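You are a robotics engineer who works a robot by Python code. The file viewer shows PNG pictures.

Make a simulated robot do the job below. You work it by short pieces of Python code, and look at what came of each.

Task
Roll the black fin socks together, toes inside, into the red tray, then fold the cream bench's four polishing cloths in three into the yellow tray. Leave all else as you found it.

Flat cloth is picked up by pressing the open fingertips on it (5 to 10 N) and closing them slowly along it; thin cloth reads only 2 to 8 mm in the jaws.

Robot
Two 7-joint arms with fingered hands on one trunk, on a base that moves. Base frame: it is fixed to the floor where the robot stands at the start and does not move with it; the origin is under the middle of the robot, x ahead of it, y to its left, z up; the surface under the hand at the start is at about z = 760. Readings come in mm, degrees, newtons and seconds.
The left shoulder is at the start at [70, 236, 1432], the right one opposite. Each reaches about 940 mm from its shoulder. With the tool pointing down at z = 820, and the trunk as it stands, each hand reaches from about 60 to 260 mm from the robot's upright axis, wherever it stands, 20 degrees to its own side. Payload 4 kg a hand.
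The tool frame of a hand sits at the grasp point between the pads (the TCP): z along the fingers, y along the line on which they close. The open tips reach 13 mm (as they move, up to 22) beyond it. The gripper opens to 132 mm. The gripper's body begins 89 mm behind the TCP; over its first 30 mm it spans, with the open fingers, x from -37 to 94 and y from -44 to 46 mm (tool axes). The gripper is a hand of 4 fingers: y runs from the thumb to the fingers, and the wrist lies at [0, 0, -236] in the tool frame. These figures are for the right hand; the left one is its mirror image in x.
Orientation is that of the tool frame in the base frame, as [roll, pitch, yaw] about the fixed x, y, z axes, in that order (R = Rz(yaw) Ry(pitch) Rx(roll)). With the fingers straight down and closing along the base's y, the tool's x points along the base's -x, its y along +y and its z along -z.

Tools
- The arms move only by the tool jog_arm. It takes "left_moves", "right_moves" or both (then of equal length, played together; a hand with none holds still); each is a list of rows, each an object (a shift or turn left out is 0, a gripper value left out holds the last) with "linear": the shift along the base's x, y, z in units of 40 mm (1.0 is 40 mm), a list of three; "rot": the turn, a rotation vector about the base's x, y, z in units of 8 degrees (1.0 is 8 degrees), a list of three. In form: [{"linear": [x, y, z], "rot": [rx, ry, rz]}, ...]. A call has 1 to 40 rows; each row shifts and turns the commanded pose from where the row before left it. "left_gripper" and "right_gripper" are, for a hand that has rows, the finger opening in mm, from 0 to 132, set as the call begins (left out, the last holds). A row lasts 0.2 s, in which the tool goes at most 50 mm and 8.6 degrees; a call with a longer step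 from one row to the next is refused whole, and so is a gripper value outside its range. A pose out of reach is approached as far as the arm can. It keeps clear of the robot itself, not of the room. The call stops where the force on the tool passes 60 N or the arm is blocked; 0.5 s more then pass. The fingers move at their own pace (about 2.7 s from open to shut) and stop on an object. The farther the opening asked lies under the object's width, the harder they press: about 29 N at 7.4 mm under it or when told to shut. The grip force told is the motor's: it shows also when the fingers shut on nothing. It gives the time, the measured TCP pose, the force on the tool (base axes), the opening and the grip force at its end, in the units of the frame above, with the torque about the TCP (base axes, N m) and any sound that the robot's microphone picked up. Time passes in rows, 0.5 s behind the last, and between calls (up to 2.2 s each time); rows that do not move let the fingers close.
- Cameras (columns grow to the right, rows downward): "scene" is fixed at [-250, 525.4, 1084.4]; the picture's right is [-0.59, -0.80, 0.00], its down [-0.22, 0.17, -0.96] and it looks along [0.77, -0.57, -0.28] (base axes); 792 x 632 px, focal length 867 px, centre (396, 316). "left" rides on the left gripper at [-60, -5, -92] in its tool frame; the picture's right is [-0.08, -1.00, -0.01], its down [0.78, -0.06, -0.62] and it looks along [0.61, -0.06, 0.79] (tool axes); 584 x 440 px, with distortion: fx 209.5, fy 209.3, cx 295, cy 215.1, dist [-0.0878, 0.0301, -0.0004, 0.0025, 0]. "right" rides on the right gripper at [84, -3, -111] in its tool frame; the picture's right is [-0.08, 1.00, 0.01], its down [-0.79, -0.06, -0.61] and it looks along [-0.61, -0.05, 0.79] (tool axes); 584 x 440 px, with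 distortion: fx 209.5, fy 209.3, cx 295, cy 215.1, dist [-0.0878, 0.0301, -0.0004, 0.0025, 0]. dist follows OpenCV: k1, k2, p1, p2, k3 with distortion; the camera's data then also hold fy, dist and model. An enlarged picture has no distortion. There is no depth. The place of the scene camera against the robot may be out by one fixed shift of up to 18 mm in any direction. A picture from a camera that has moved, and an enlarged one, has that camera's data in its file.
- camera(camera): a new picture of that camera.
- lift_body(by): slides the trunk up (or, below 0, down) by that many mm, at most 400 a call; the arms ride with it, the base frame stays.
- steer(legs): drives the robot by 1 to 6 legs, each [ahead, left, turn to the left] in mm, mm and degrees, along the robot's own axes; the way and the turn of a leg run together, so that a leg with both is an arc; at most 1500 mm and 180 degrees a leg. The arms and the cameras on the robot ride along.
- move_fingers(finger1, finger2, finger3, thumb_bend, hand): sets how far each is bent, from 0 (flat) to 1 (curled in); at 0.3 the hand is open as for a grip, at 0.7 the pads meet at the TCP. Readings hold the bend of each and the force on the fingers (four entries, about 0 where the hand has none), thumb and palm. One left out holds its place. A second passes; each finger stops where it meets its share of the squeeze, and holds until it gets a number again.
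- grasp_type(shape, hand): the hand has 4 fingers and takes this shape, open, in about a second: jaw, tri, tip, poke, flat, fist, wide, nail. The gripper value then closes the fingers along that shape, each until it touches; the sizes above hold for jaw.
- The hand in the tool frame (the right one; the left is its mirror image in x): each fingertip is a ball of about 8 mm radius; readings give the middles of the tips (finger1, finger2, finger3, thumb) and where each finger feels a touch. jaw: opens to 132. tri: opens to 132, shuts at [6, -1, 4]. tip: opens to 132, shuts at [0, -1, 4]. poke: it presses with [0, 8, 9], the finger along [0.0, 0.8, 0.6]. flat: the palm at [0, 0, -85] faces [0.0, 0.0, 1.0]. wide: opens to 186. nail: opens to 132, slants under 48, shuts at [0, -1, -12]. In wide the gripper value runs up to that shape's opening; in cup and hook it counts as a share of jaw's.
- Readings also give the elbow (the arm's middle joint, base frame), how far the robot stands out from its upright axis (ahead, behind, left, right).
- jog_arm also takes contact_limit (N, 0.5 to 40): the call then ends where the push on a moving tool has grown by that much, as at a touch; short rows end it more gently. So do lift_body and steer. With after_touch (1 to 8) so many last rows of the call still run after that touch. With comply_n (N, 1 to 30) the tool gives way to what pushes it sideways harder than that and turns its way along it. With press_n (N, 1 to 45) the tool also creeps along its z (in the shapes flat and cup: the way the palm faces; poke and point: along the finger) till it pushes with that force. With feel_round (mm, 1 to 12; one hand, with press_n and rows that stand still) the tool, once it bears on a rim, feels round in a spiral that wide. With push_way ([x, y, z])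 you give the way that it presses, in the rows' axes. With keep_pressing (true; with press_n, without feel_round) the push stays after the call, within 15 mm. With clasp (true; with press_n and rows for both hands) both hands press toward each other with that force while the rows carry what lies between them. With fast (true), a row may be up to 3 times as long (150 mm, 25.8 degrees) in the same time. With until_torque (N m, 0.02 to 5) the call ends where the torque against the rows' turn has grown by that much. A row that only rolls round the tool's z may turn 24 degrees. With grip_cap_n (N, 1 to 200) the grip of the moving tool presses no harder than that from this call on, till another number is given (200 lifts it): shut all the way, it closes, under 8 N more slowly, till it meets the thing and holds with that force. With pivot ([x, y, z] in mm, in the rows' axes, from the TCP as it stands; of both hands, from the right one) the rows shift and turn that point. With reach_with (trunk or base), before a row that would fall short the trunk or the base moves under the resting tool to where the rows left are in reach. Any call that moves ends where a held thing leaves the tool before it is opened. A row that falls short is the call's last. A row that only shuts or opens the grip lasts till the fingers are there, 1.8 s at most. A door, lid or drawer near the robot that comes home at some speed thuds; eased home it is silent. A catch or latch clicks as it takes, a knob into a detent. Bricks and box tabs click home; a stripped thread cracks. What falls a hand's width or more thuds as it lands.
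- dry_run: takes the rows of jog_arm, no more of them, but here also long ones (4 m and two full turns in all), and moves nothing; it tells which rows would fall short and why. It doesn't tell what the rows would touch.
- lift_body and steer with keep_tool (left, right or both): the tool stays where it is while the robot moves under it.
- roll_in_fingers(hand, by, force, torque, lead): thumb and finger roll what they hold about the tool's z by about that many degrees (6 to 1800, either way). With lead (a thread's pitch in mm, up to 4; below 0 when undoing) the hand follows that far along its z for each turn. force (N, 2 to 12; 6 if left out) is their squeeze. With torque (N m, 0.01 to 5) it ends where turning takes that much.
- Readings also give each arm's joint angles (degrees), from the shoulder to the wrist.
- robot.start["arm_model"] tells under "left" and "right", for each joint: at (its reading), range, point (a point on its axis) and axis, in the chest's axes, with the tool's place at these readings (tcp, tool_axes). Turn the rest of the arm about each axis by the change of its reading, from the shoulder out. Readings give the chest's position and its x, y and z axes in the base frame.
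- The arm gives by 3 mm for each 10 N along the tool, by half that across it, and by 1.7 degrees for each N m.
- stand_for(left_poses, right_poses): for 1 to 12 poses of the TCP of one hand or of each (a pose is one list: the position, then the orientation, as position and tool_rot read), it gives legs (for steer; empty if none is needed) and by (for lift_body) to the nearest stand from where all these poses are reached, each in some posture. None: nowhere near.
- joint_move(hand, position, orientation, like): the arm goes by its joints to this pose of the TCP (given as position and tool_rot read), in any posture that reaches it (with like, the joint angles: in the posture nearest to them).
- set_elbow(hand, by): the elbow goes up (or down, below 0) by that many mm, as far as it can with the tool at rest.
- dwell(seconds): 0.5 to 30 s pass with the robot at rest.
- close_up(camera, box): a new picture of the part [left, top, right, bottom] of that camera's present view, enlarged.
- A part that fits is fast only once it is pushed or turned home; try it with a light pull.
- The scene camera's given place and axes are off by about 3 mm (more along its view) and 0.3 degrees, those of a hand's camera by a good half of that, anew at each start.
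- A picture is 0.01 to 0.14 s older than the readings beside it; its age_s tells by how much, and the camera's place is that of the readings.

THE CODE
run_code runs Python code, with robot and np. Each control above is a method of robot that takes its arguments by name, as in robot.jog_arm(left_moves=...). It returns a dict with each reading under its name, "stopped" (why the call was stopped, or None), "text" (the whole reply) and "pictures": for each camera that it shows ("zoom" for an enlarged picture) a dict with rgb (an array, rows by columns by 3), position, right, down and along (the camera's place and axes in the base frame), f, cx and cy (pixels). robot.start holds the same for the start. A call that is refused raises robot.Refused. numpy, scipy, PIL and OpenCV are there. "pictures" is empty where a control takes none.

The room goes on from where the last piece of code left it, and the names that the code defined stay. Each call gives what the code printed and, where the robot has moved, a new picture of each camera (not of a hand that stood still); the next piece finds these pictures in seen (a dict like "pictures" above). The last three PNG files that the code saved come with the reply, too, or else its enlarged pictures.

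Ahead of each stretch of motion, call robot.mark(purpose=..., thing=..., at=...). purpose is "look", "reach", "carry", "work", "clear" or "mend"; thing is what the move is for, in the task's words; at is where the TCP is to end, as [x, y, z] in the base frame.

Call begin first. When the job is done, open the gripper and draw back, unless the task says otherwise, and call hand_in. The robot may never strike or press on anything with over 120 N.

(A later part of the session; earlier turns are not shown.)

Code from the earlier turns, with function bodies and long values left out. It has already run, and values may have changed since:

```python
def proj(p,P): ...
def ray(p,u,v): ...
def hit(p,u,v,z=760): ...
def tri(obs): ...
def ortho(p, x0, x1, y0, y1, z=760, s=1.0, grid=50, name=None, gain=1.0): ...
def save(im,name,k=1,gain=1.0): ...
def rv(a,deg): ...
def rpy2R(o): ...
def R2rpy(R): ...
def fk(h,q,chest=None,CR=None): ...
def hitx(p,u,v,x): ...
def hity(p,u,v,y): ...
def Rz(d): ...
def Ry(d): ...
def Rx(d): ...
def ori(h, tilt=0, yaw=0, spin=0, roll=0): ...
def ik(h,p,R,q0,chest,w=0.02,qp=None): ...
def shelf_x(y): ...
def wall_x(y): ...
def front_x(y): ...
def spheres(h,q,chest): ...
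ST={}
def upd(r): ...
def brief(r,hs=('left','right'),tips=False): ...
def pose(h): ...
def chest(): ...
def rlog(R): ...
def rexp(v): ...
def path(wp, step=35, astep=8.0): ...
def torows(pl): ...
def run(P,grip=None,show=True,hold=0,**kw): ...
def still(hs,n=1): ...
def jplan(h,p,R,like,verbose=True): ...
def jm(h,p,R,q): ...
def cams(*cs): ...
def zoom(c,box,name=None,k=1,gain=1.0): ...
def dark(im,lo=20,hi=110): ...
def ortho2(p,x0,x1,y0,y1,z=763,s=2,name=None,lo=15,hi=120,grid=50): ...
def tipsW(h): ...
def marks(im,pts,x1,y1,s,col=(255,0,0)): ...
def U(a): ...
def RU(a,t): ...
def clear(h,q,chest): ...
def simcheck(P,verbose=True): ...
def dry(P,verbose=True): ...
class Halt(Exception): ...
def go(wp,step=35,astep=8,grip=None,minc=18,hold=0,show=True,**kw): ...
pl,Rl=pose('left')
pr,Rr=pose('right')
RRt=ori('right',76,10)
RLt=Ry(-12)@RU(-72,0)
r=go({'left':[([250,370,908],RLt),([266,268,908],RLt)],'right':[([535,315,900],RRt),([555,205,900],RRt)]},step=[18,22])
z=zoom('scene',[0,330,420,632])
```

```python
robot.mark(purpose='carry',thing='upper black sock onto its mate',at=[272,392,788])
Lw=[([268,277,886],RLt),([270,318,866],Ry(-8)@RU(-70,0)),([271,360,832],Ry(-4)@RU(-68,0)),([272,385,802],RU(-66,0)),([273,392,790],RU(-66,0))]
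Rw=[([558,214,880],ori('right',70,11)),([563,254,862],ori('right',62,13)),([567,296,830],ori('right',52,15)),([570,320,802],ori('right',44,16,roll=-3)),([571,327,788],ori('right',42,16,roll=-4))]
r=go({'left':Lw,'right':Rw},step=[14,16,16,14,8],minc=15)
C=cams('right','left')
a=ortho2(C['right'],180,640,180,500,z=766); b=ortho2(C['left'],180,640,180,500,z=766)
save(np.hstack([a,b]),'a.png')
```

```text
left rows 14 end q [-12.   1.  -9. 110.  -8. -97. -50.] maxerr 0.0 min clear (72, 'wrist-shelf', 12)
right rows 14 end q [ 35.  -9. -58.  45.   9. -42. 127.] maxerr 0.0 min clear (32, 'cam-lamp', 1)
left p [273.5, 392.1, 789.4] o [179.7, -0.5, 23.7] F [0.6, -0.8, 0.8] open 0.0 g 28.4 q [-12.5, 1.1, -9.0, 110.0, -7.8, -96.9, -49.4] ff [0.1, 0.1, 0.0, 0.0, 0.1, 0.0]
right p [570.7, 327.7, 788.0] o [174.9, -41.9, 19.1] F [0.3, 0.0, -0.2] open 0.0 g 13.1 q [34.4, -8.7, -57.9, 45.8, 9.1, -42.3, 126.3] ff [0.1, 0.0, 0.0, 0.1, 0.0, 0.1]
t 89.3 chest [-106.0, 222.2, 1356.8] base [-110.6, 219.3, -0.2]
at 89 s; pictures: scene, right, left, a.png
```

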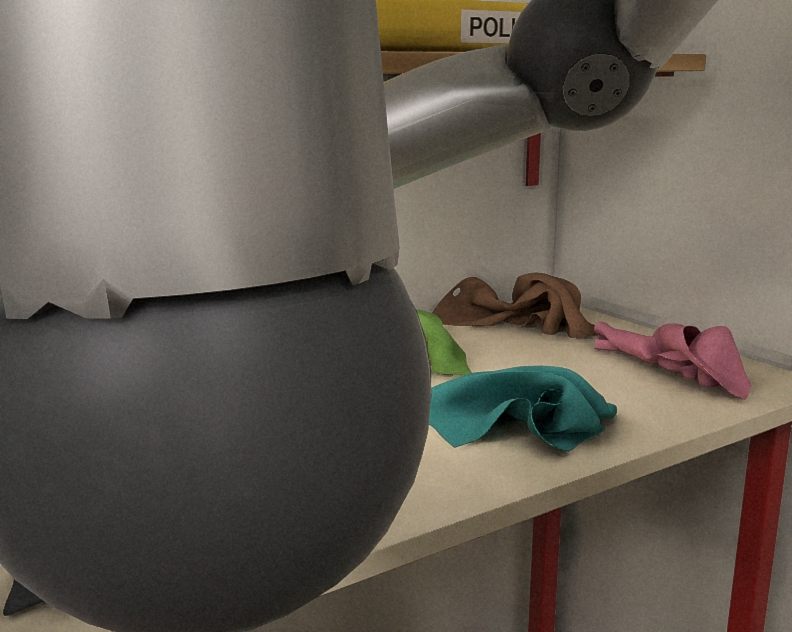

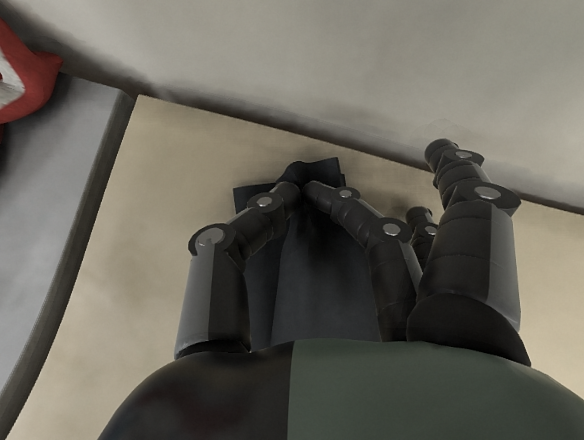

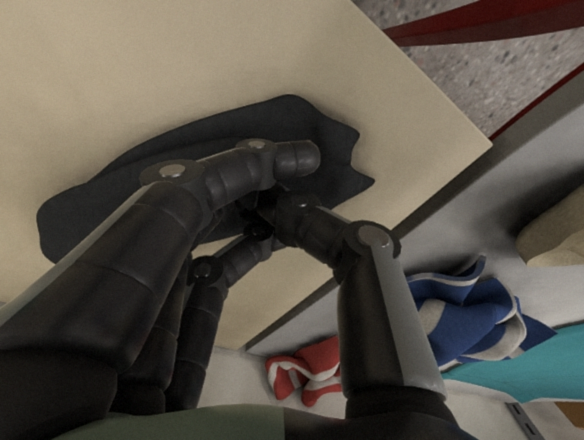

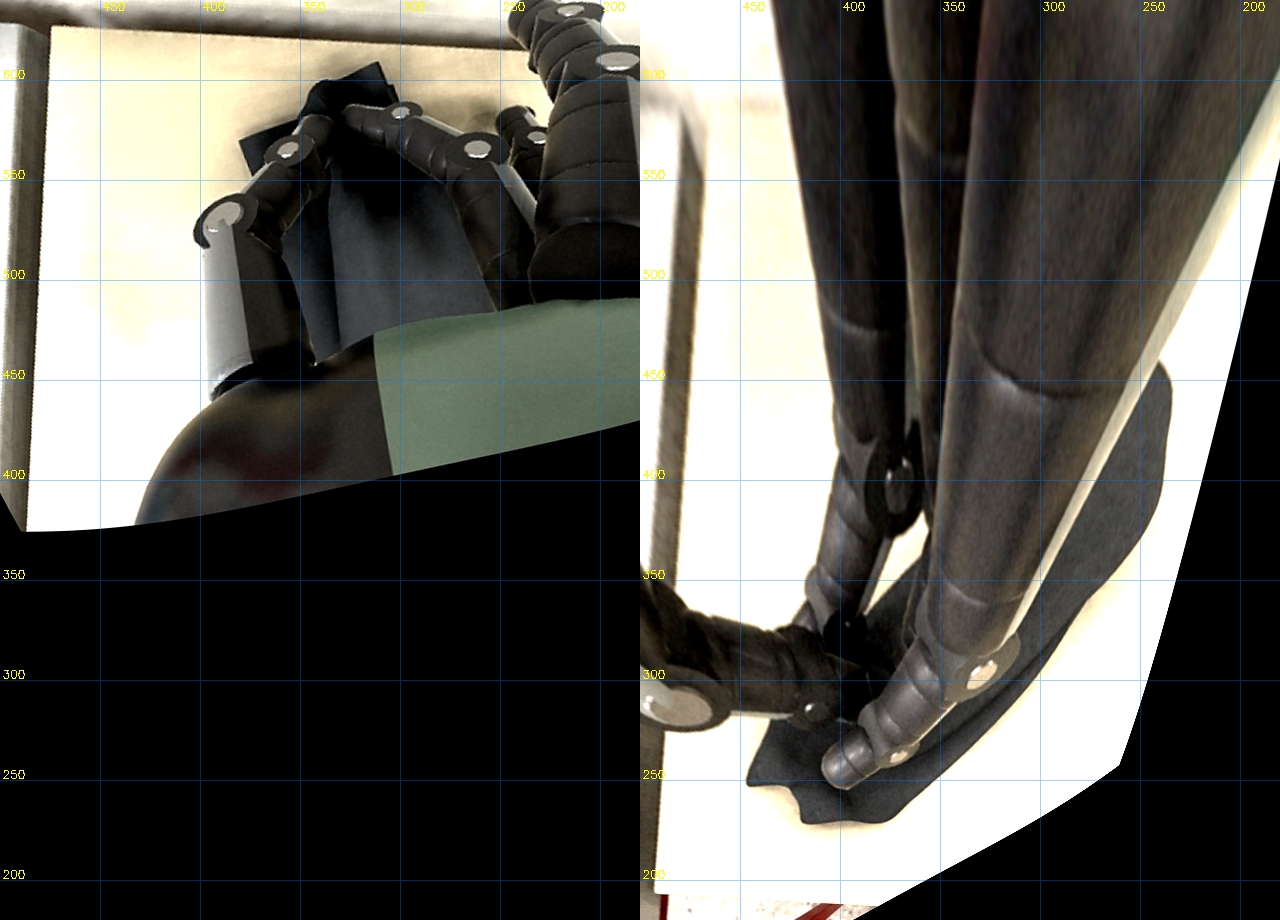

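```python
robot.mark(purpose='work',thing='turn in the upper toe; release cuff',at=[305,357,796])
r=go({'left':[([283,382,808],RU(-62,-4)),([307,356,797],RU(-55,-12))],'right':[([569,340,789],None),([567,349,787],None)]},step=[9,9])
r=upd(robot.jog_arm(**still(['left','right'],4),left_gripper=34,right_gripper=30)); brief(r)
robot.mark(purpose='clear',thing='black fin socks',at=[350,190,865])
pl,Rl=pose('left'); pr,Rr=pose('right')
r=go({'left':[(pl+[0,0,22],None),([265,400,835],RU(-47,0))],'right':[(pr+[-12,-4,16],None),([350,190,862],ori('right',42,15))]},step=[12,32])
C=cams('right','left')
a=ortho2(C['right'],180,640,180,500,z=766); b=ortho2(C['left'],180,640,180,500,z=766)
save(np.hstack([a,b]),'a.png')
z=zoom('left',[40,40,360,280]); save(dark(z['rgb'],15,95),'z1.png',k=1.6)
z=zoom('right',[0,0,330,280]); save(dark(z['rgb'],15,95),'z2.png',k=1.8)
```

```text
left rows 8 end q [   3.    4.  -25.   97.   -3. -108.  -28.] maxerr 0.0 min clear (19, 'wrist-shelf', 8)
right rows 8 end q [ 35. -12. -59.  40.  10. -41. 127.] maxerr 0.0 min clear (38, 'fore-lamp', 1)
arm-arm -29 ('w7', 'fore', 8)
STOPPED stopped in row 6 (left hand): the arm was blocked (arm near the other arm); the commanded pose is now the measured one
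left p [287.6, 375.8, 805.6] o [-174.0, 0.6, 29.7] F [-0.2, -0.8, 0.5] open 0.0 g 28.6 q [-4.9, 4.0, -17.4, 106.2, -5.1, -105.1, -37.7] ff [0.0, 0.0, 0.1, 0.1, 0.0, 0.0]
right p [568.9, 342.2, 788.8] o [174.8, -41.9, 19.2] F [0.0, -0.8, -0.4] open 0.0 g 12.1 q [35.1, -11.2, -58.2, 42.6, 9.9, -41.7, 126.2] ff [0.0, 0.0, 0.0, 0.0, 0.1, 0.0]
t 91.0 chest [-106.5, 222.6, 1356.8] base [-110.6, 219.3, -0.2]
STOPPED stopped in row 6 (left hand): the arm was blocked (arm near the other arm); the commanded pose is now the measured one
left p [287.6, 375.8, 805.6] o [-174.0, 0.6, 29.7] F [-0.2, -0.8, 0.5] open 0.0 g 28.6 q [-4.9, 4.0, -17.4, 106.2, -5.1, -105.1, -37.7] ff [0.0, 0.0, 0.1, 0.1, 0.0, 0.0]
right p [568.9, 342.2, 788.8] o [174.8, -41.9, 19.2] F [0.0, -0.8, -0.4] open 0.0 g 12.1 q [35.1, -11.2, -58.2, 42.6, 9.9, -41.7, 126.2] ff [0.0, 0.0, 0.0, 0.0, 0.1, 0.0]
t 91.0 chest [-106.5, 222.6, 1356.8] base [-110.6, 219.3, -0.2]
Traceback (most recent call last):
  File "code43", line 3, in <module>
    r=go({'left':[([283,382,808],RU(-62,-4)),([307,356,797],RU(-55,-12))],'right':[([569,340,789],None),([567,349,787],None)]},step=[9,9])
  File "code32", line 44, in go
    if r.get('stopped') and 'contact_limit' not in kw: brief(r); raise Halt('stopped')
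                                                                 ^^^^^^^^^^^^^^^^^^^^^
Halt: stopped
at 91 s; pictures: scene, right, left
```

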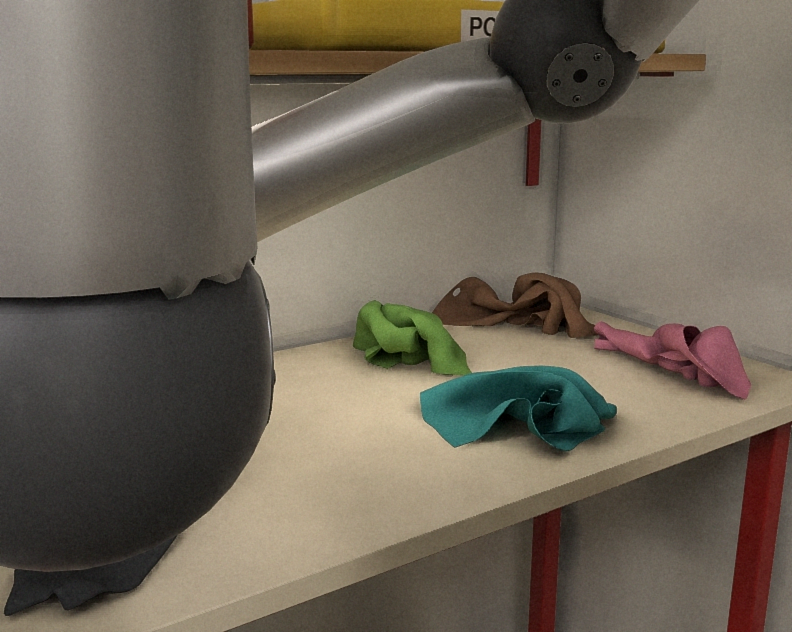

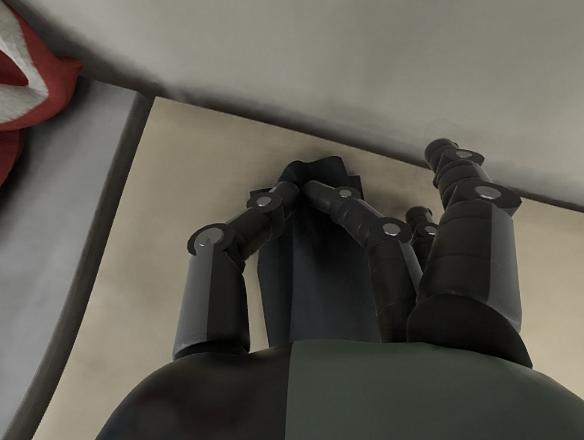

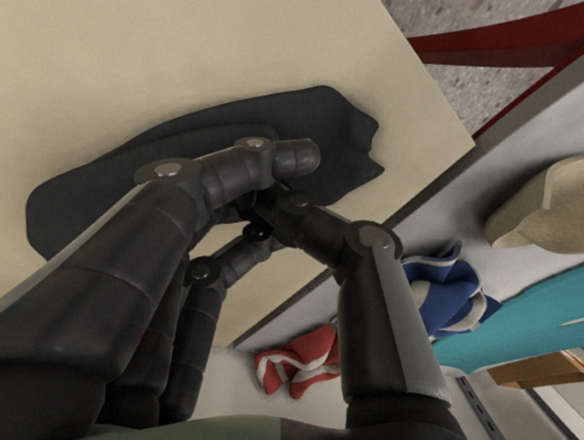

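```python
def simcheck(P,verbose=True):
    res={}; W=1e9
    for h,pl in P.items():
        q=np.array(ST[h+'_joint angles'],float); ch=chest(); worst=(1e9,''); em=0; sp=[]
        for i,(p,R) in enumerate(pl):
            q,e,a=ik(h,p,R,q,ch,w=0.05); em=max(em,e,a); c=clear(h,q,ch)
            if i: worst=min(worst,c+(i,))
            sp.append(spheres(h,q,ch))
        res[h]=sp; W=min(W,worst[0])
        if verbose: print(h,'rows',len(pl)-1,'end q',q.round(),'maxerr',round(em,1),'min clear',worst)
    for h in ('left','right'):
        if h not in res: res[h]=[spheres(h,ST[h+'_joint angles'],chest())]*len(next(iter(P.values())))
    D=[min((np.linalg.norm(a[0]-b[0])-a[1]-b[1],a[2],b[2],i) for a in A for b in B) for i,(A,B) in enumerate(zip(res['left'],res['right']))]
    m=min(D[1:])
    if verbose and m[0]<45: print('arm-arm',round(m[0]),m[1:],'start',round(D[0][0]))
    if m[0]<min(25,D[0][0]-2): W=min(W,-1)
    return W
robot.mark(purpose='clear',thing='black sock cuff',at=[350,170,865])
r=upd(robot.jog_arm(**still(['right'],3),right_gripper=30))
pr,Rr=pose('right')
r=go({'right':[(pr+[-4,-14,15],None),([480,230,825],ori('right',42,15)),([350,130,865],ori('right',42,15))]},step=[12,32,32])
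robot.mark(purpose='work',thing='turn in the upper toe',at=[305,357,796])
r=go({'left':[([307,356,797],RU(-55,-10))]},step=9)
r=upd(robot.jog_arm(**still(['left'],3),left_gripper=34))
pl,Rl=pose('left')
robot.mark(purpose='reach',thing='lower black sock toe',at=[255,405,778])
r=go({'left':[(pl+[-4,4,20],RU(-55,-4)),([255,410,830],RU(-47,2))]},step=[10,20])
C=cams('right','left')
a=ortho2(C['right'],180,640,180,500,z=766); b=ortho2(C['left'],180,640,180,500,z=766)
save(np.hstack([a,b]),'a.png')
z=zoom('left',[40,40,360,280]); save(dark(z['rgb'],15,95),'z1.png',k=1.6)
z=zoom('right',[0,0,330,280]); save(dark(z['rgb'],15,95),'z2.png',k=1.8)
```

```text
right rows 13 end q [  3.  38. -57. 120.  19. -60. 123.] maxerr 0.0 min clear (27, 'wrist-lamp', 4)
arm-arm 29 ('w7', 'fore', 1) start 23
right p [349.2, 128.6, 865.1] o [-180.0, -42.2, 15.4] F [0.2, -0.3, -0.2] open 32.7 g 0.1 q [3.0, 37.6, -56.3, 120.0, 18.9, -59.3, 123.1] ff [0.0, 0.1, 0.0, 0.0, 0.0, 0.0]
t 96.3 chest [-107.5, 220.4, 1356.6] base [-110.6, 219.3, -0.1]
left rows 4 end q [   2.    4.  -23.   98.   -3. -107.  -29.] maxerr 0.0 min clear (21, 'wrist-shelf', 4)
left p [306.8, 357.8, 796.0] o [-169.9, 0.1, 35.0] F [-0.2, -0.3, 0.2] open 0.0 g 28.7 q [1.7, 4.1, -22.9, 98.1, -3.0, -106.7, -29.5] ff [0.0, 0.0, 0.1, 0.0, 0.0, 0.1]
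t 98.2 chest [-107.1, 220.7, 1356.5] base [-110.6, 219.3, -0.2]
left rows 7 end q [ -16.    1.   -7.  119.   -0. -102.  -40.] maxerr 0.0 min clear (22, 'wrist-shelf', 1)
left p [254.7, 409.8, 831.7] o [177.8, -0.2, 43.1] F [0.4, -0.4, 0.4] open 35.5 g 0.2 q [-16.3, 0.5, -6.7, 119.8, -0.4, -101.7, -39.9] ff [0.0, 0.1, 0.0, 0.1, 0.0, 0.1]
t 101.8 chest [-108.1, 221.1, 1356.6] base [-110.6, 219.3, -0.2]
at 102 s; pictures: scene, right, left, a.png, z1.png, z2.png
```

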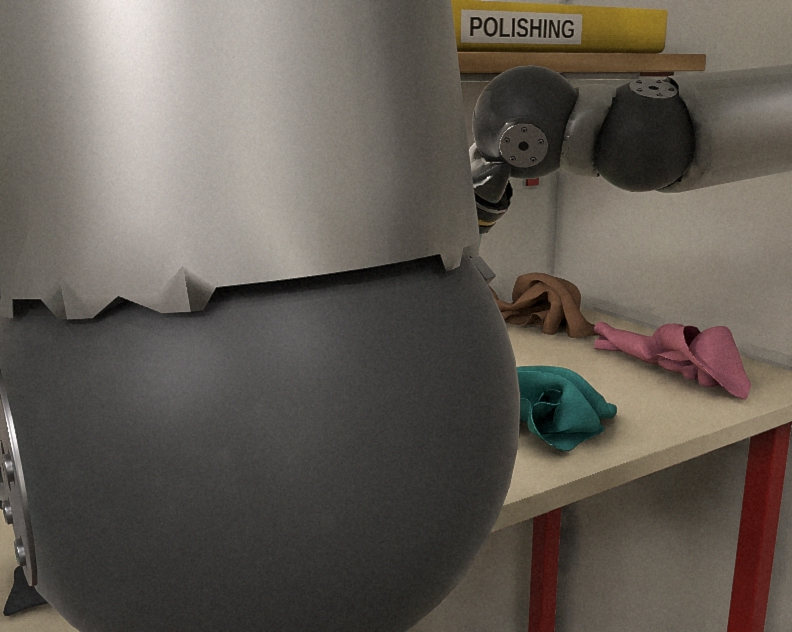

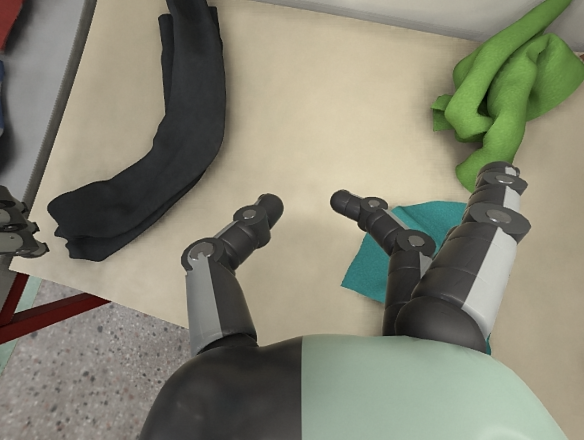

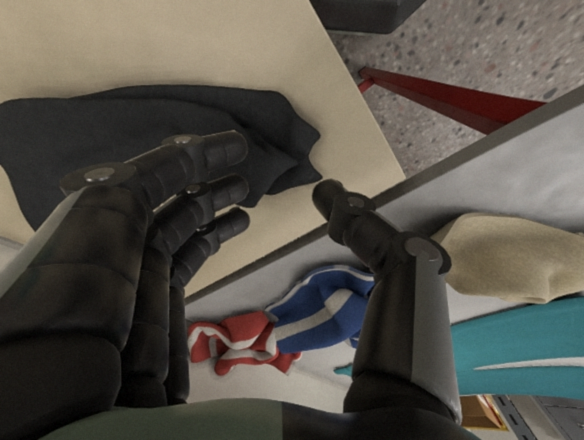

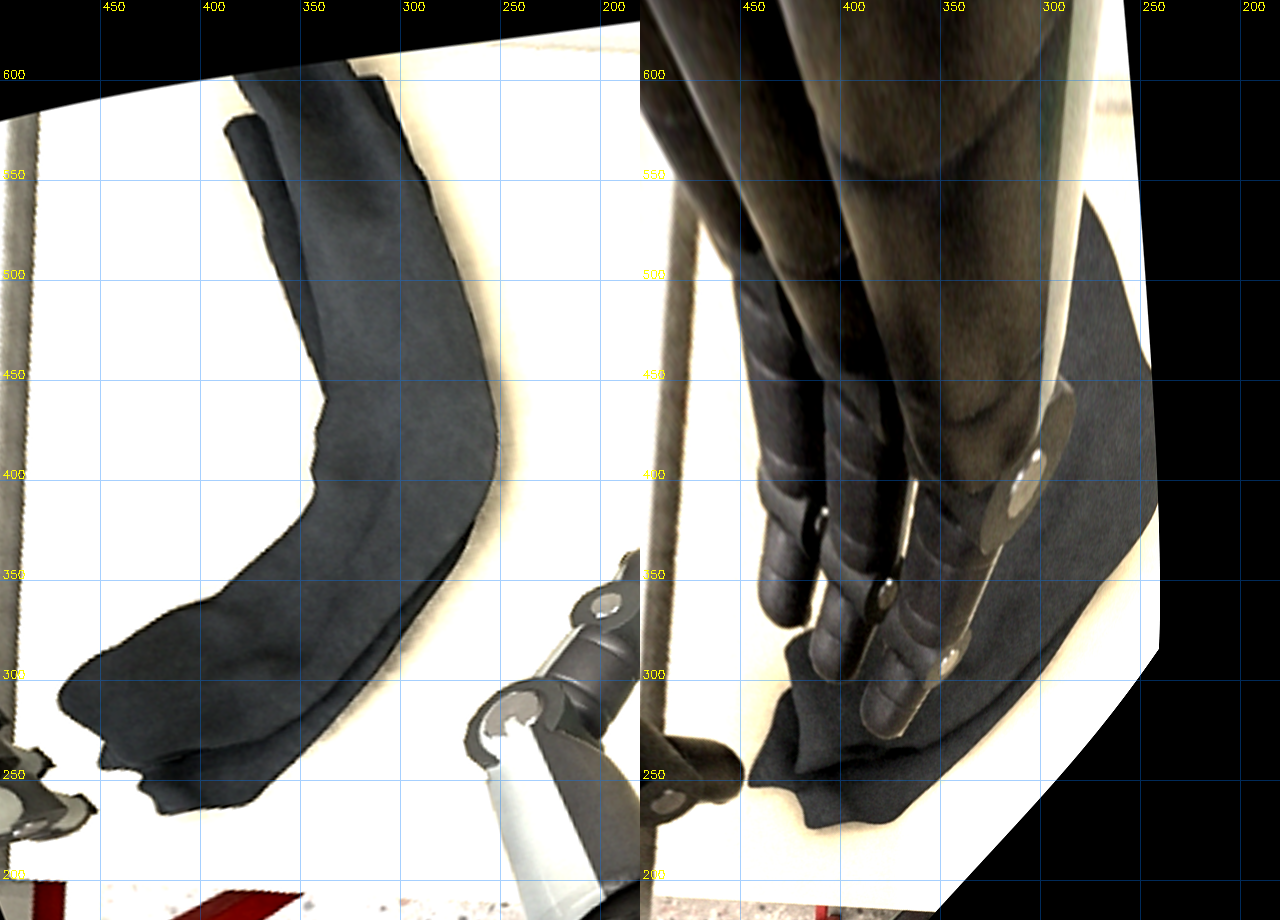

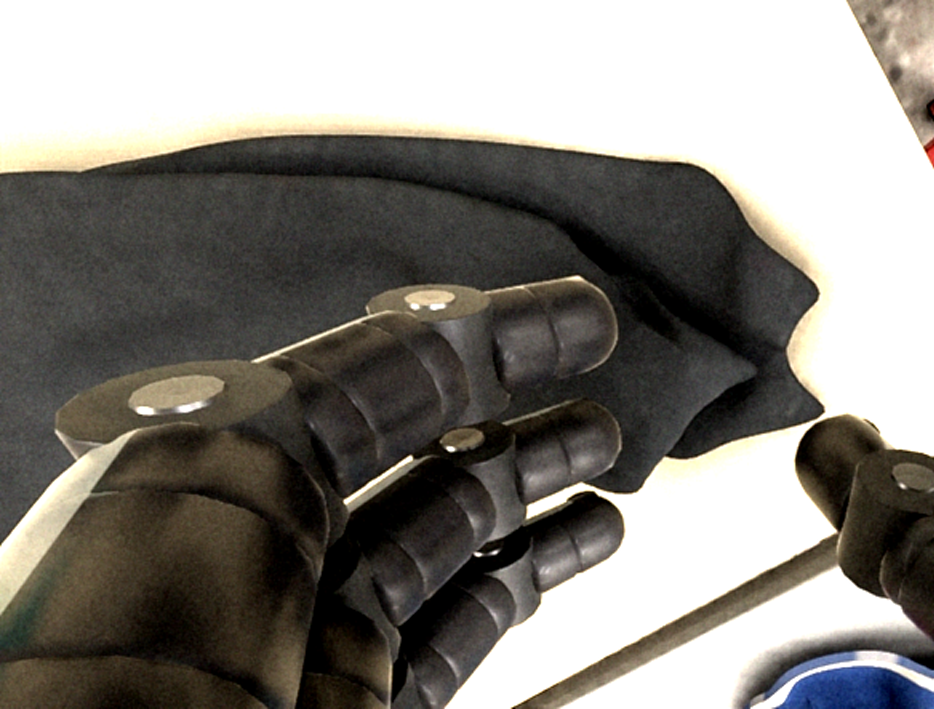

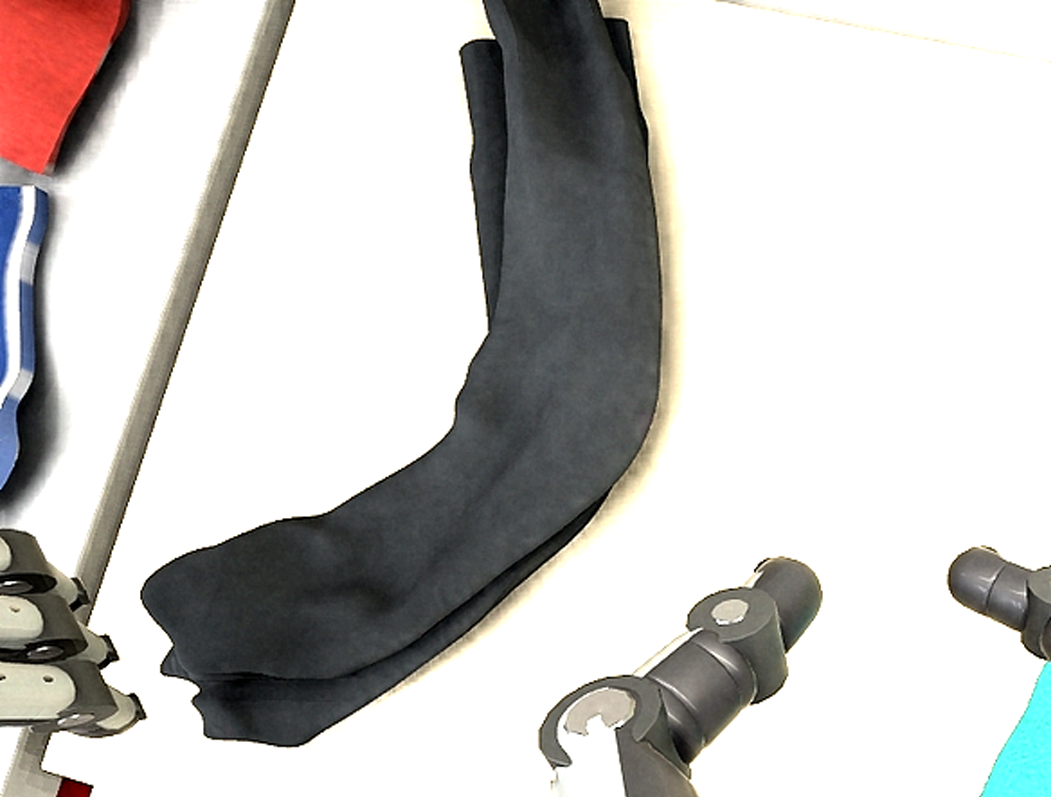

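```python
r=go({'left':[([262,403,800],RU(-45,4)),([268,397,786],RU(-45,4))]},step=[15,8],grip={'left':31})
r=upd(robot.jog_arm(left_moves=[{'linear':[0,0,-3/40]}]*2+[{'linear':[0,0,0]}]*4,press_n=8,push_way=[0,0,-1])); brief(r,['left']); print(tipsW('left'))
z=zoom('left',[150,80,430,290]); save(dark(z['rgb'],10,100),'z1.png',k=1.5)
```

```text
left rows 6 end q [-15.  -1.  -7. 111.   0. -93. -39.] maxerr 0.0 min clear (84, 'fore-scenecam', 1)
left p [268.3, 396.6, 784.9] o [176.2, 0.0, 44.8] F [0.2, -0.8, 0.6] open 30.5 g 0.1 q [-15.5, -0.5, -7.1, 111.6, 0.2, -93.2, -38.6] ff [0.0, 0.0, 0.0, 0.0, 0.0, 0.1]
t 103.3 chest [-107.2, 221.0, 1356.6] base [-110.6, 219.3, -0.2]
left p [268.5, 396.0, 775.2] o [176.3, -0.1, 44.8] F [-0.3, -1.5, 7.5] open 31.1 g 0.1 q [-15.3, -0.4, -7.3, 109.9, 0.2, -91.7, -38.5] ff [0.0, 0.2, 0.0, 0.0, 0.0, 0.1]
t 104.7 chest [-108.3, 220.3, 1356.5] base [-110.6, 219.3, -0.2]
[[268.9 363.2 772.3]
 [285.7 379.2 770.7]
 [301.4 395.4 771.9]
 [250.9 413.5 770.4]]
at 105 s; pictures: scene, left, z1.png
```

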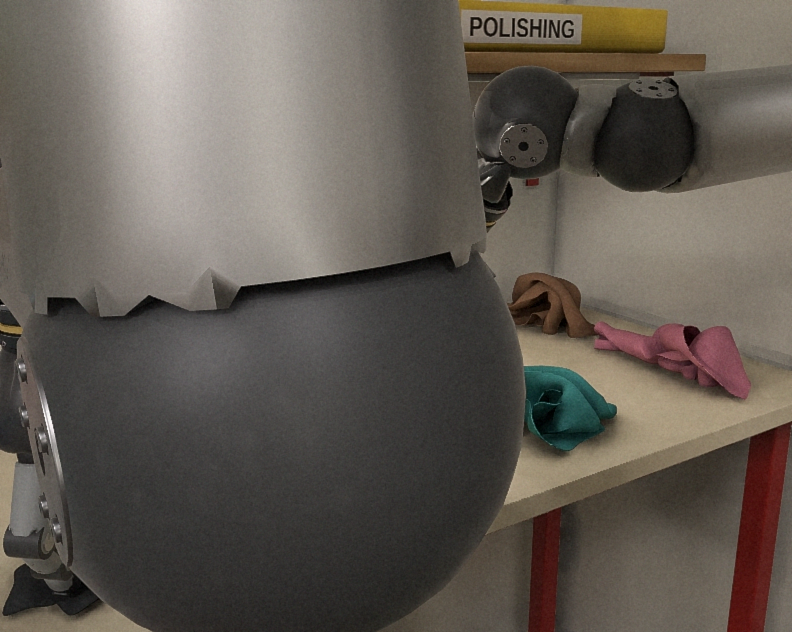

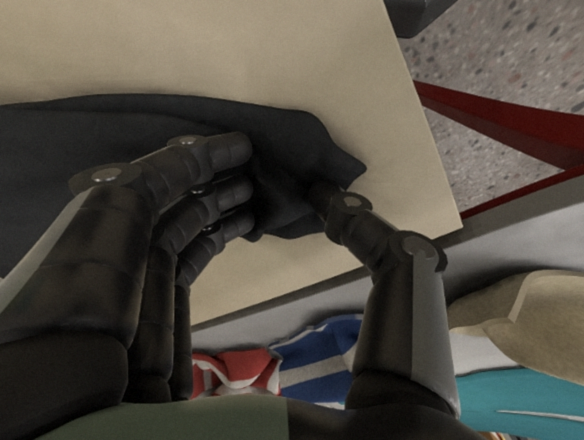

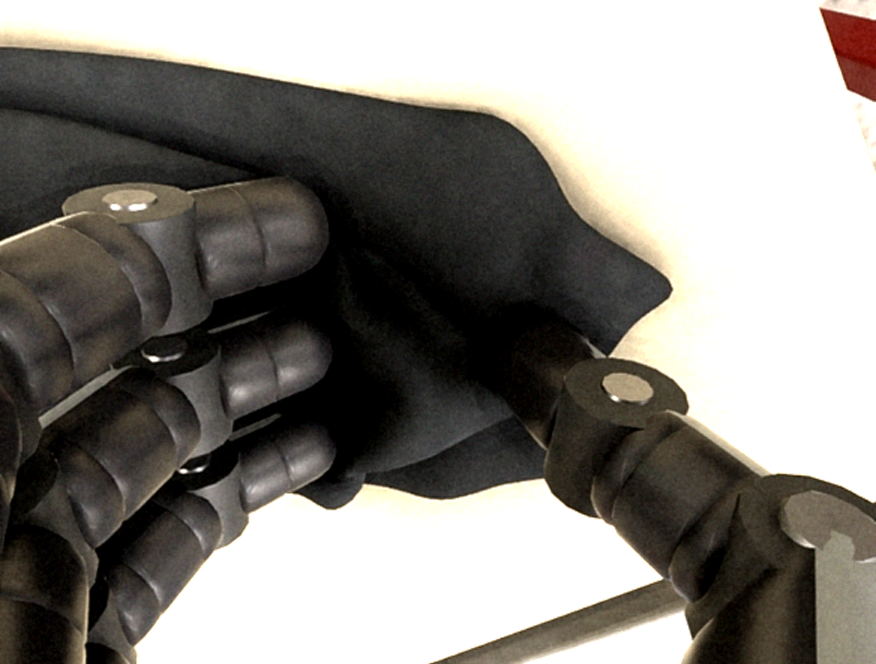

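```python
robot.mark(purpose='work',thing='roll the black fin socks from the toes',at=[280,320,795])
r=upd(robot.jog_arm(**still(['left'],8),left_gripper=0,grip_cap_n=8,press_n=8,push_way=[0,0,-1])); brief(r,['left'],tips=True)
p,R=pose('left')
r=go({'left':[(p+[-3,0,15],None),(p+[-22,0,36],RU(-45,0))]},step=8); brief(r,['left'],tips=True)
z=zoom('left',[100,60,430,300]); save(dark(z['rgb'],10,100),'z1.png',k=1.5)
z=zoom('right',[0,120,220,300]); save(dark(z['rgb'],15,110),'z2.png',k=1.5)
z=zoom('scene',[0,450,240,632]); save(dark(z['rgb'],10,100),'z3.png',k=1)
```

```text
left p [269.9, 395.6, 775.6] o [176.0, -0.2, 44.8] F [0.5, -1.5, 7.9] open 0.0 g 8.0 q [-15.3, -0.6, -7.0, 109.9, 0.1, -91.4, -38.7] ff [0.0, 0.0, 0.1, 0.0, 0.1, 0.0]
   tips [[-23.2, 0.9, 3.0], [-0.1, 6.2, 6.5], [23.1, 3.7, 5.5], [-0.4, -10.5, 4.7]] [0.73, 0.7, 0.72, 0.69] jaw
t 106.8 chest [-108.2, 220.3, 1356.5] base [-110.6, 219.3, -0.1]
left rows 6 end q [ -16.    3.  -12.  116.    0. -100.  -33.] maxerr 0.0 min clear (82, 'fore-scenecam', 6)
left p [246.8, 396.8, 808.6] o [180.0, 0.3, 45.2] F [0.3, -0.4, 0.4] open 0.0 g 8.4 q [-16.0, 3.1, -11.2, 116.2, 0.6, -100.1, -33.8] ff [0.0, 0.0, 0.0, 0.1, 0.0, 0.0]
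t 108.6 chest [-107.4, 220.8, 1356.7] base [-110.5, 219.3, -0.2]
left p [246.8, 396.8, 808.6] o [180.0, 0.3, 45.2] F [0.3, -0.4, 0.4] open 0.0 g 8.4 q [-16.0, 3.1, -11.2, 116.2, 0.6, -100.1, -33.8] ff [0.0, 0.0, 0.0, 0.1, 0.0, 0.0]
   tips [[-23.3, -1.2, 3.9], [0.9, 8.1, 5.6], [22.8, 2.0, 4.0], [0.7, -10.2, 4.0]] [0.74, 0.7, 0.72, 0.7] jaw
t 108.6 chest [-107.4, 220.8, 1356.7] base [-110.5, 219.3, -0.2]
at 109 s; pictures: scene, left, z1.png, z2.png, z3.png
```

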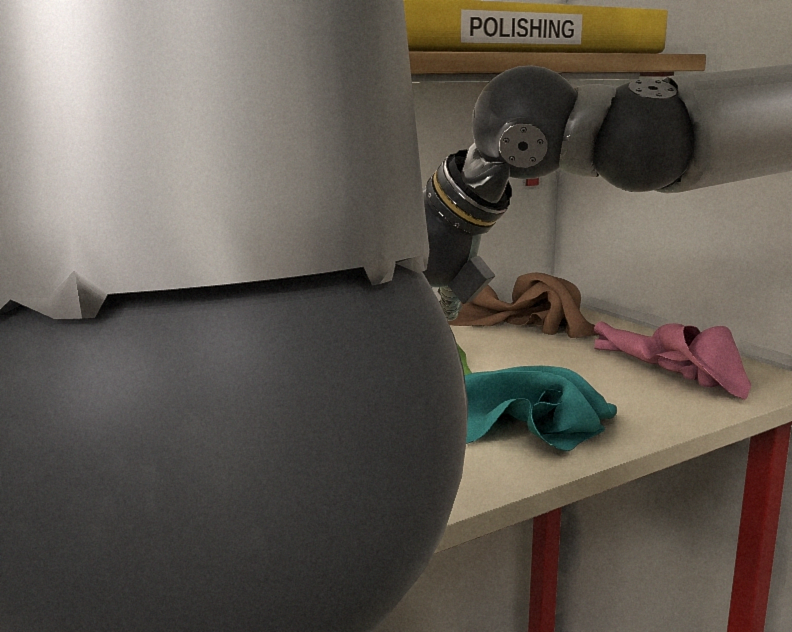

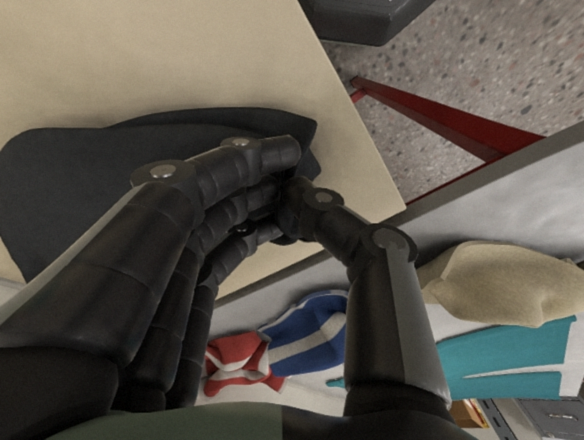

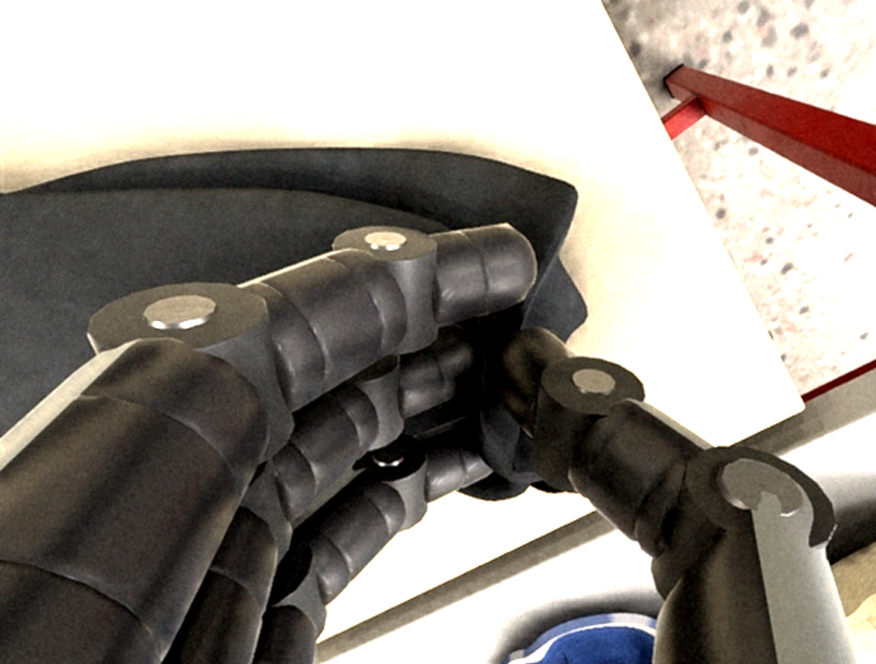

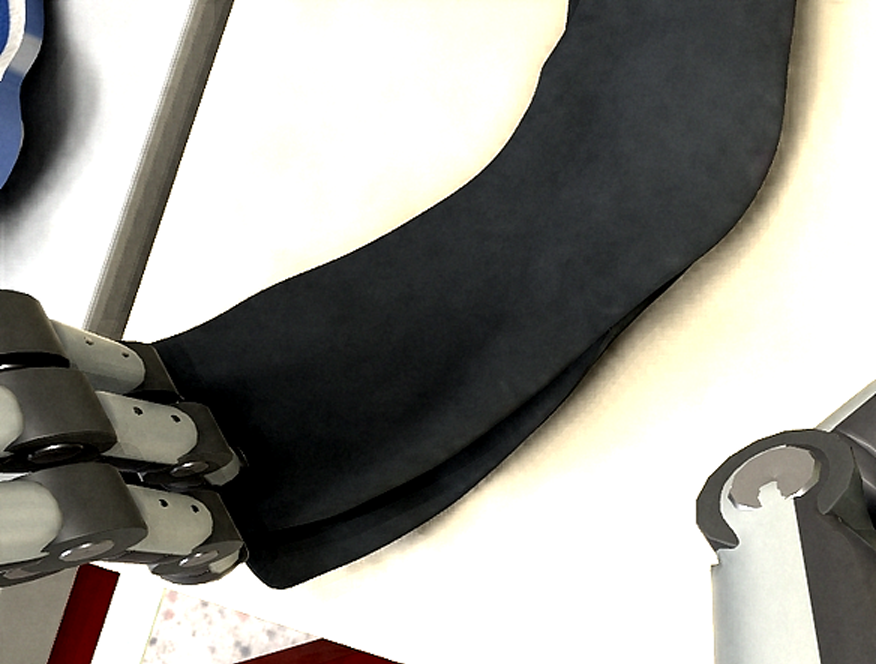

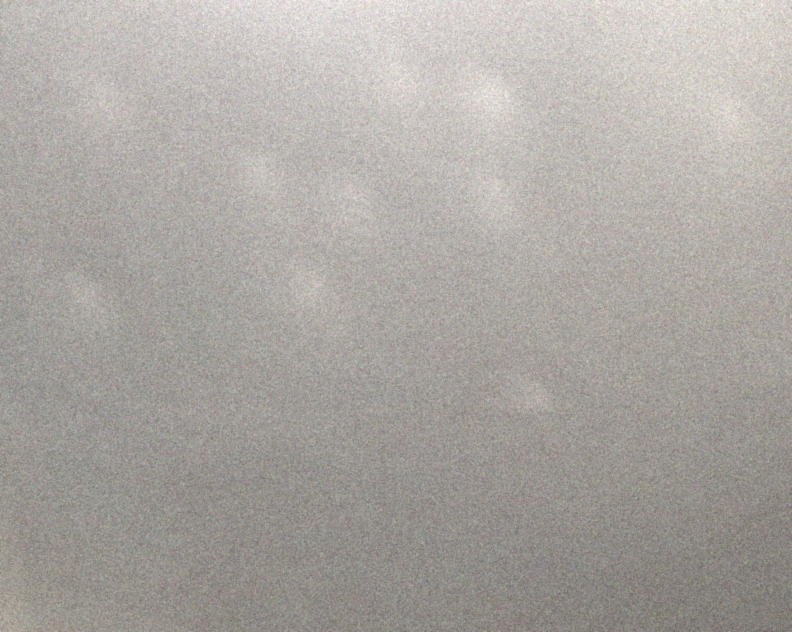

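```python
r=go({'left':[([203,372,808],RU(-40,0))]},step=12)
C=cams('right','left')
a=ortho2(C['right'],150,640,180,500,z=766); b=ortho2(C['left'],150,640,180,500,z=766)
save(np.hstack([a,b]),'a.png')
```

```text
left rows 5 end q [-21.   8. -19. 121.   3. -98. -22.] maxerr 0.0 min clear (43, 'fore-scenecam', 5)
left p [202.3, 371.1, 808.1] o [-179.6, 0.2, 49.9] F [0.6, -0.9, 0.5] open 0.0 g 8.1 q [-20.9, 7.9, -19.0, 120.7, 2.4, -98.8, -21.9] ff [0.1, 0.0, 0.1, 0.0, 0.0, 0.1]
t 110.4 chest [-107.6, 220.8, 1356.7] base [-110.6, 219.3, -0.2]
at 110 s; pictures: scene, left, a.png
```

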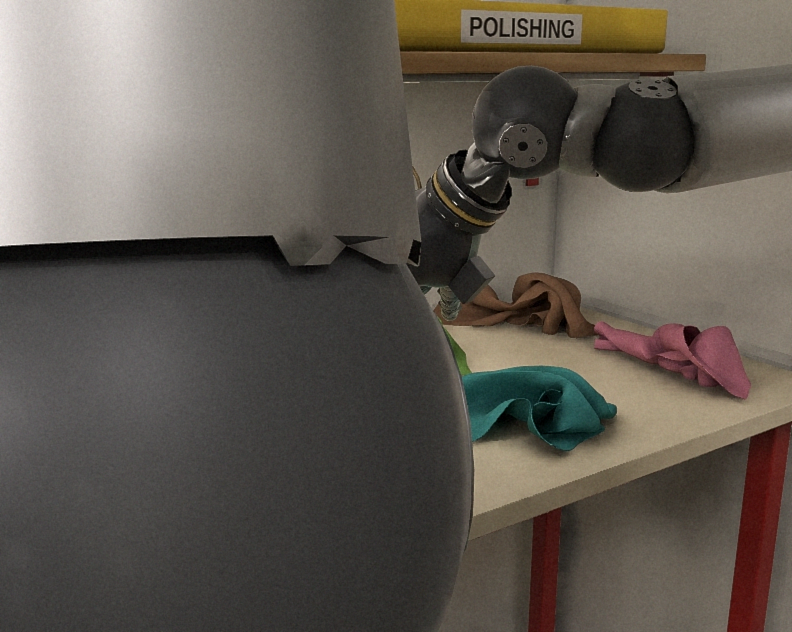

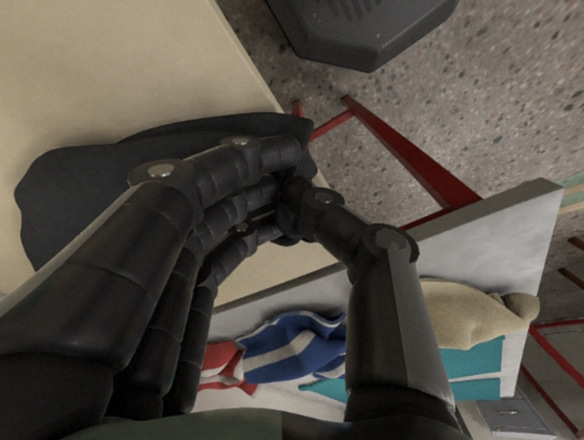

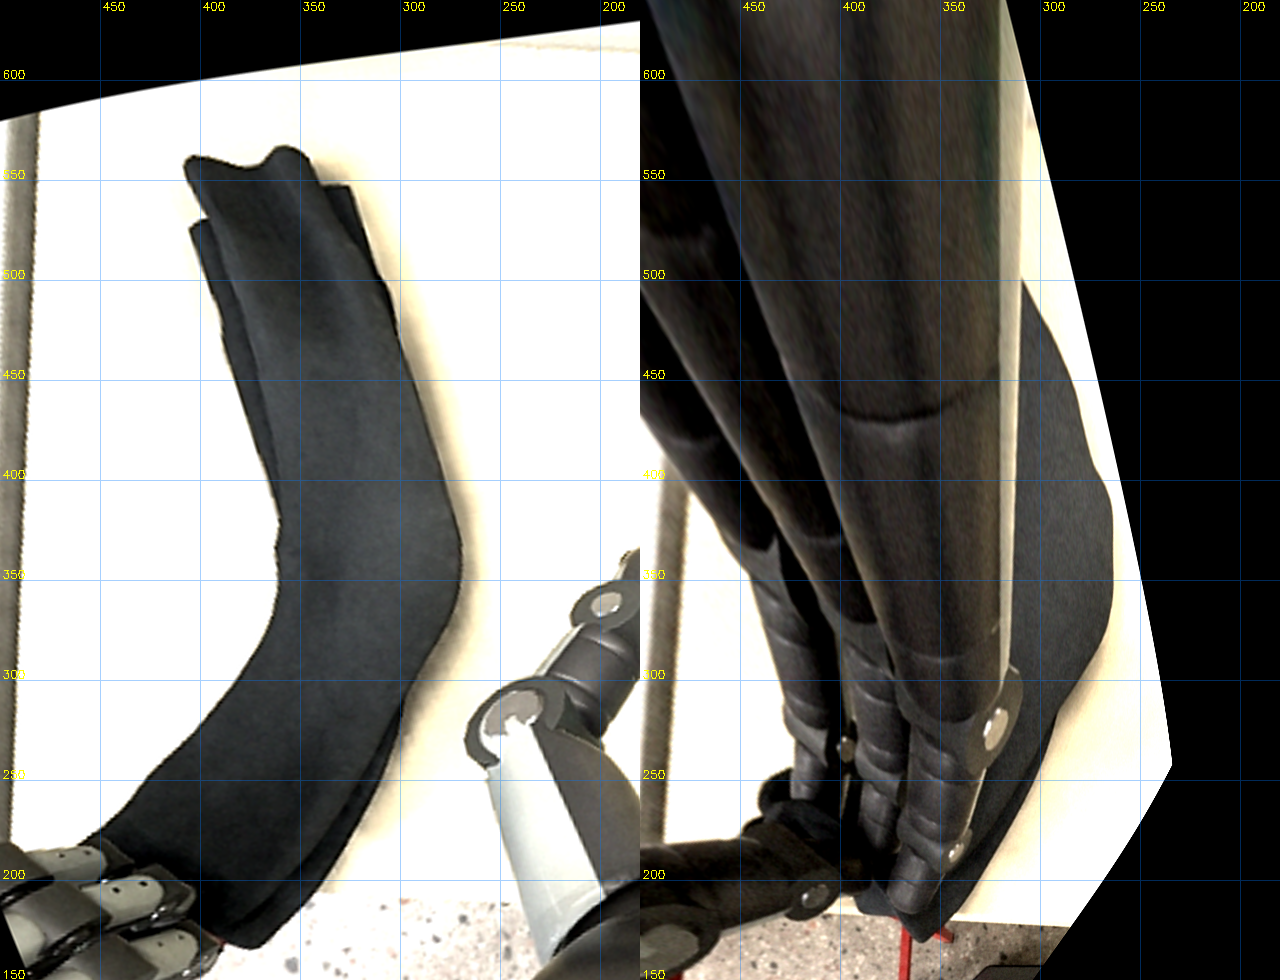

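```python
r=go({'left':[([228,360,835],RU(-32,-3)),([268,341,830],RU(-28,-10)),([298,326,803],RU(-27,-15))]},step=12,minc=12)
z=zoom('left',[130,60,500,320]); save(dark(z['rgb'],10,100),'z1.png',k=1.6)
z=zoom('right',[0,60,280,300]); save(dark(z['rgb'],15,110),'z2.png',k=1.6)
z=zoom('scene',[0,420,280,632]); save(dark(z['rgb'],10,100),'z3.png',k=1)
```

```text
left rows 12 end q [   6.    0.  -25.   93.    5. -113.   -7.] maxerr 0.0 min clear (5, 'wrist-lamp', 12)
left rows 12 end q [   6.    0.  -25.   93.    5. -113.   -7.] maxerr 0.0 min clear (5, 'wrist-lamp', 12)
Traceback (most recent call last):
  File "code48", line 2, in <module>
    r=go({'left':[([228,360,835],RU(-32,-3)),([268,341,830],RU(-28,-10)),([298,326,803],RU(-27,-15))]},step=12,minc=12)
  File "code32", line 41, in go
    if W<minc: simcheck(P); raise Halt('clearance %s'%W)
                            ^^^^^^^^^^^^^^^^^^^^^^^^^^^^
Halt: clearance 5
at 110 s; pictures: none, as the robot has not moved
```

```python
r=go({'left':[([228,360,835],RU(-32,-2)),([266,342,830],RU(-28,-5)),([296,327,803],RU(-27,-7))]},step=12,minc=15)
z=zoom('left',[130,60,500,320]); save(dark(z['rgb'],10,100),'z1.png',k=1.6)
z=zoom('right',[0,60,280,300]); save(dark(z['rgb'],15,110),'z2.png',k=1.6)
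z=zoom('scene',[0,420,280,632]); save(dark(z['rgb'],10,100),'z3.png',k=1)
```

```text
left rows 12 end q [   0.    2.  -24.  100.    5. -106.   -8.] maxerr 0.0 min clear (24, 'wrist-shelf', 12)
left p [296.7, 326.3, 802.8] o [-173.5, -0.5, 62.9] F [0.0, -0.9, 0.3] open 0.0 g 8.6 q [0.0, 2.4, -24.8, 100.6, 5.1, -106.1, -7.3] ff [0.0, 0.0, 0.0, 0.0, 0.0, 0.1]
t 113.3 chest [-106.7, 220.6, 1356.6] base [-110.6, 219.3, -0.1]
at 113 s; pictures: scene, left, z1.png, z2.png, z3.png
```

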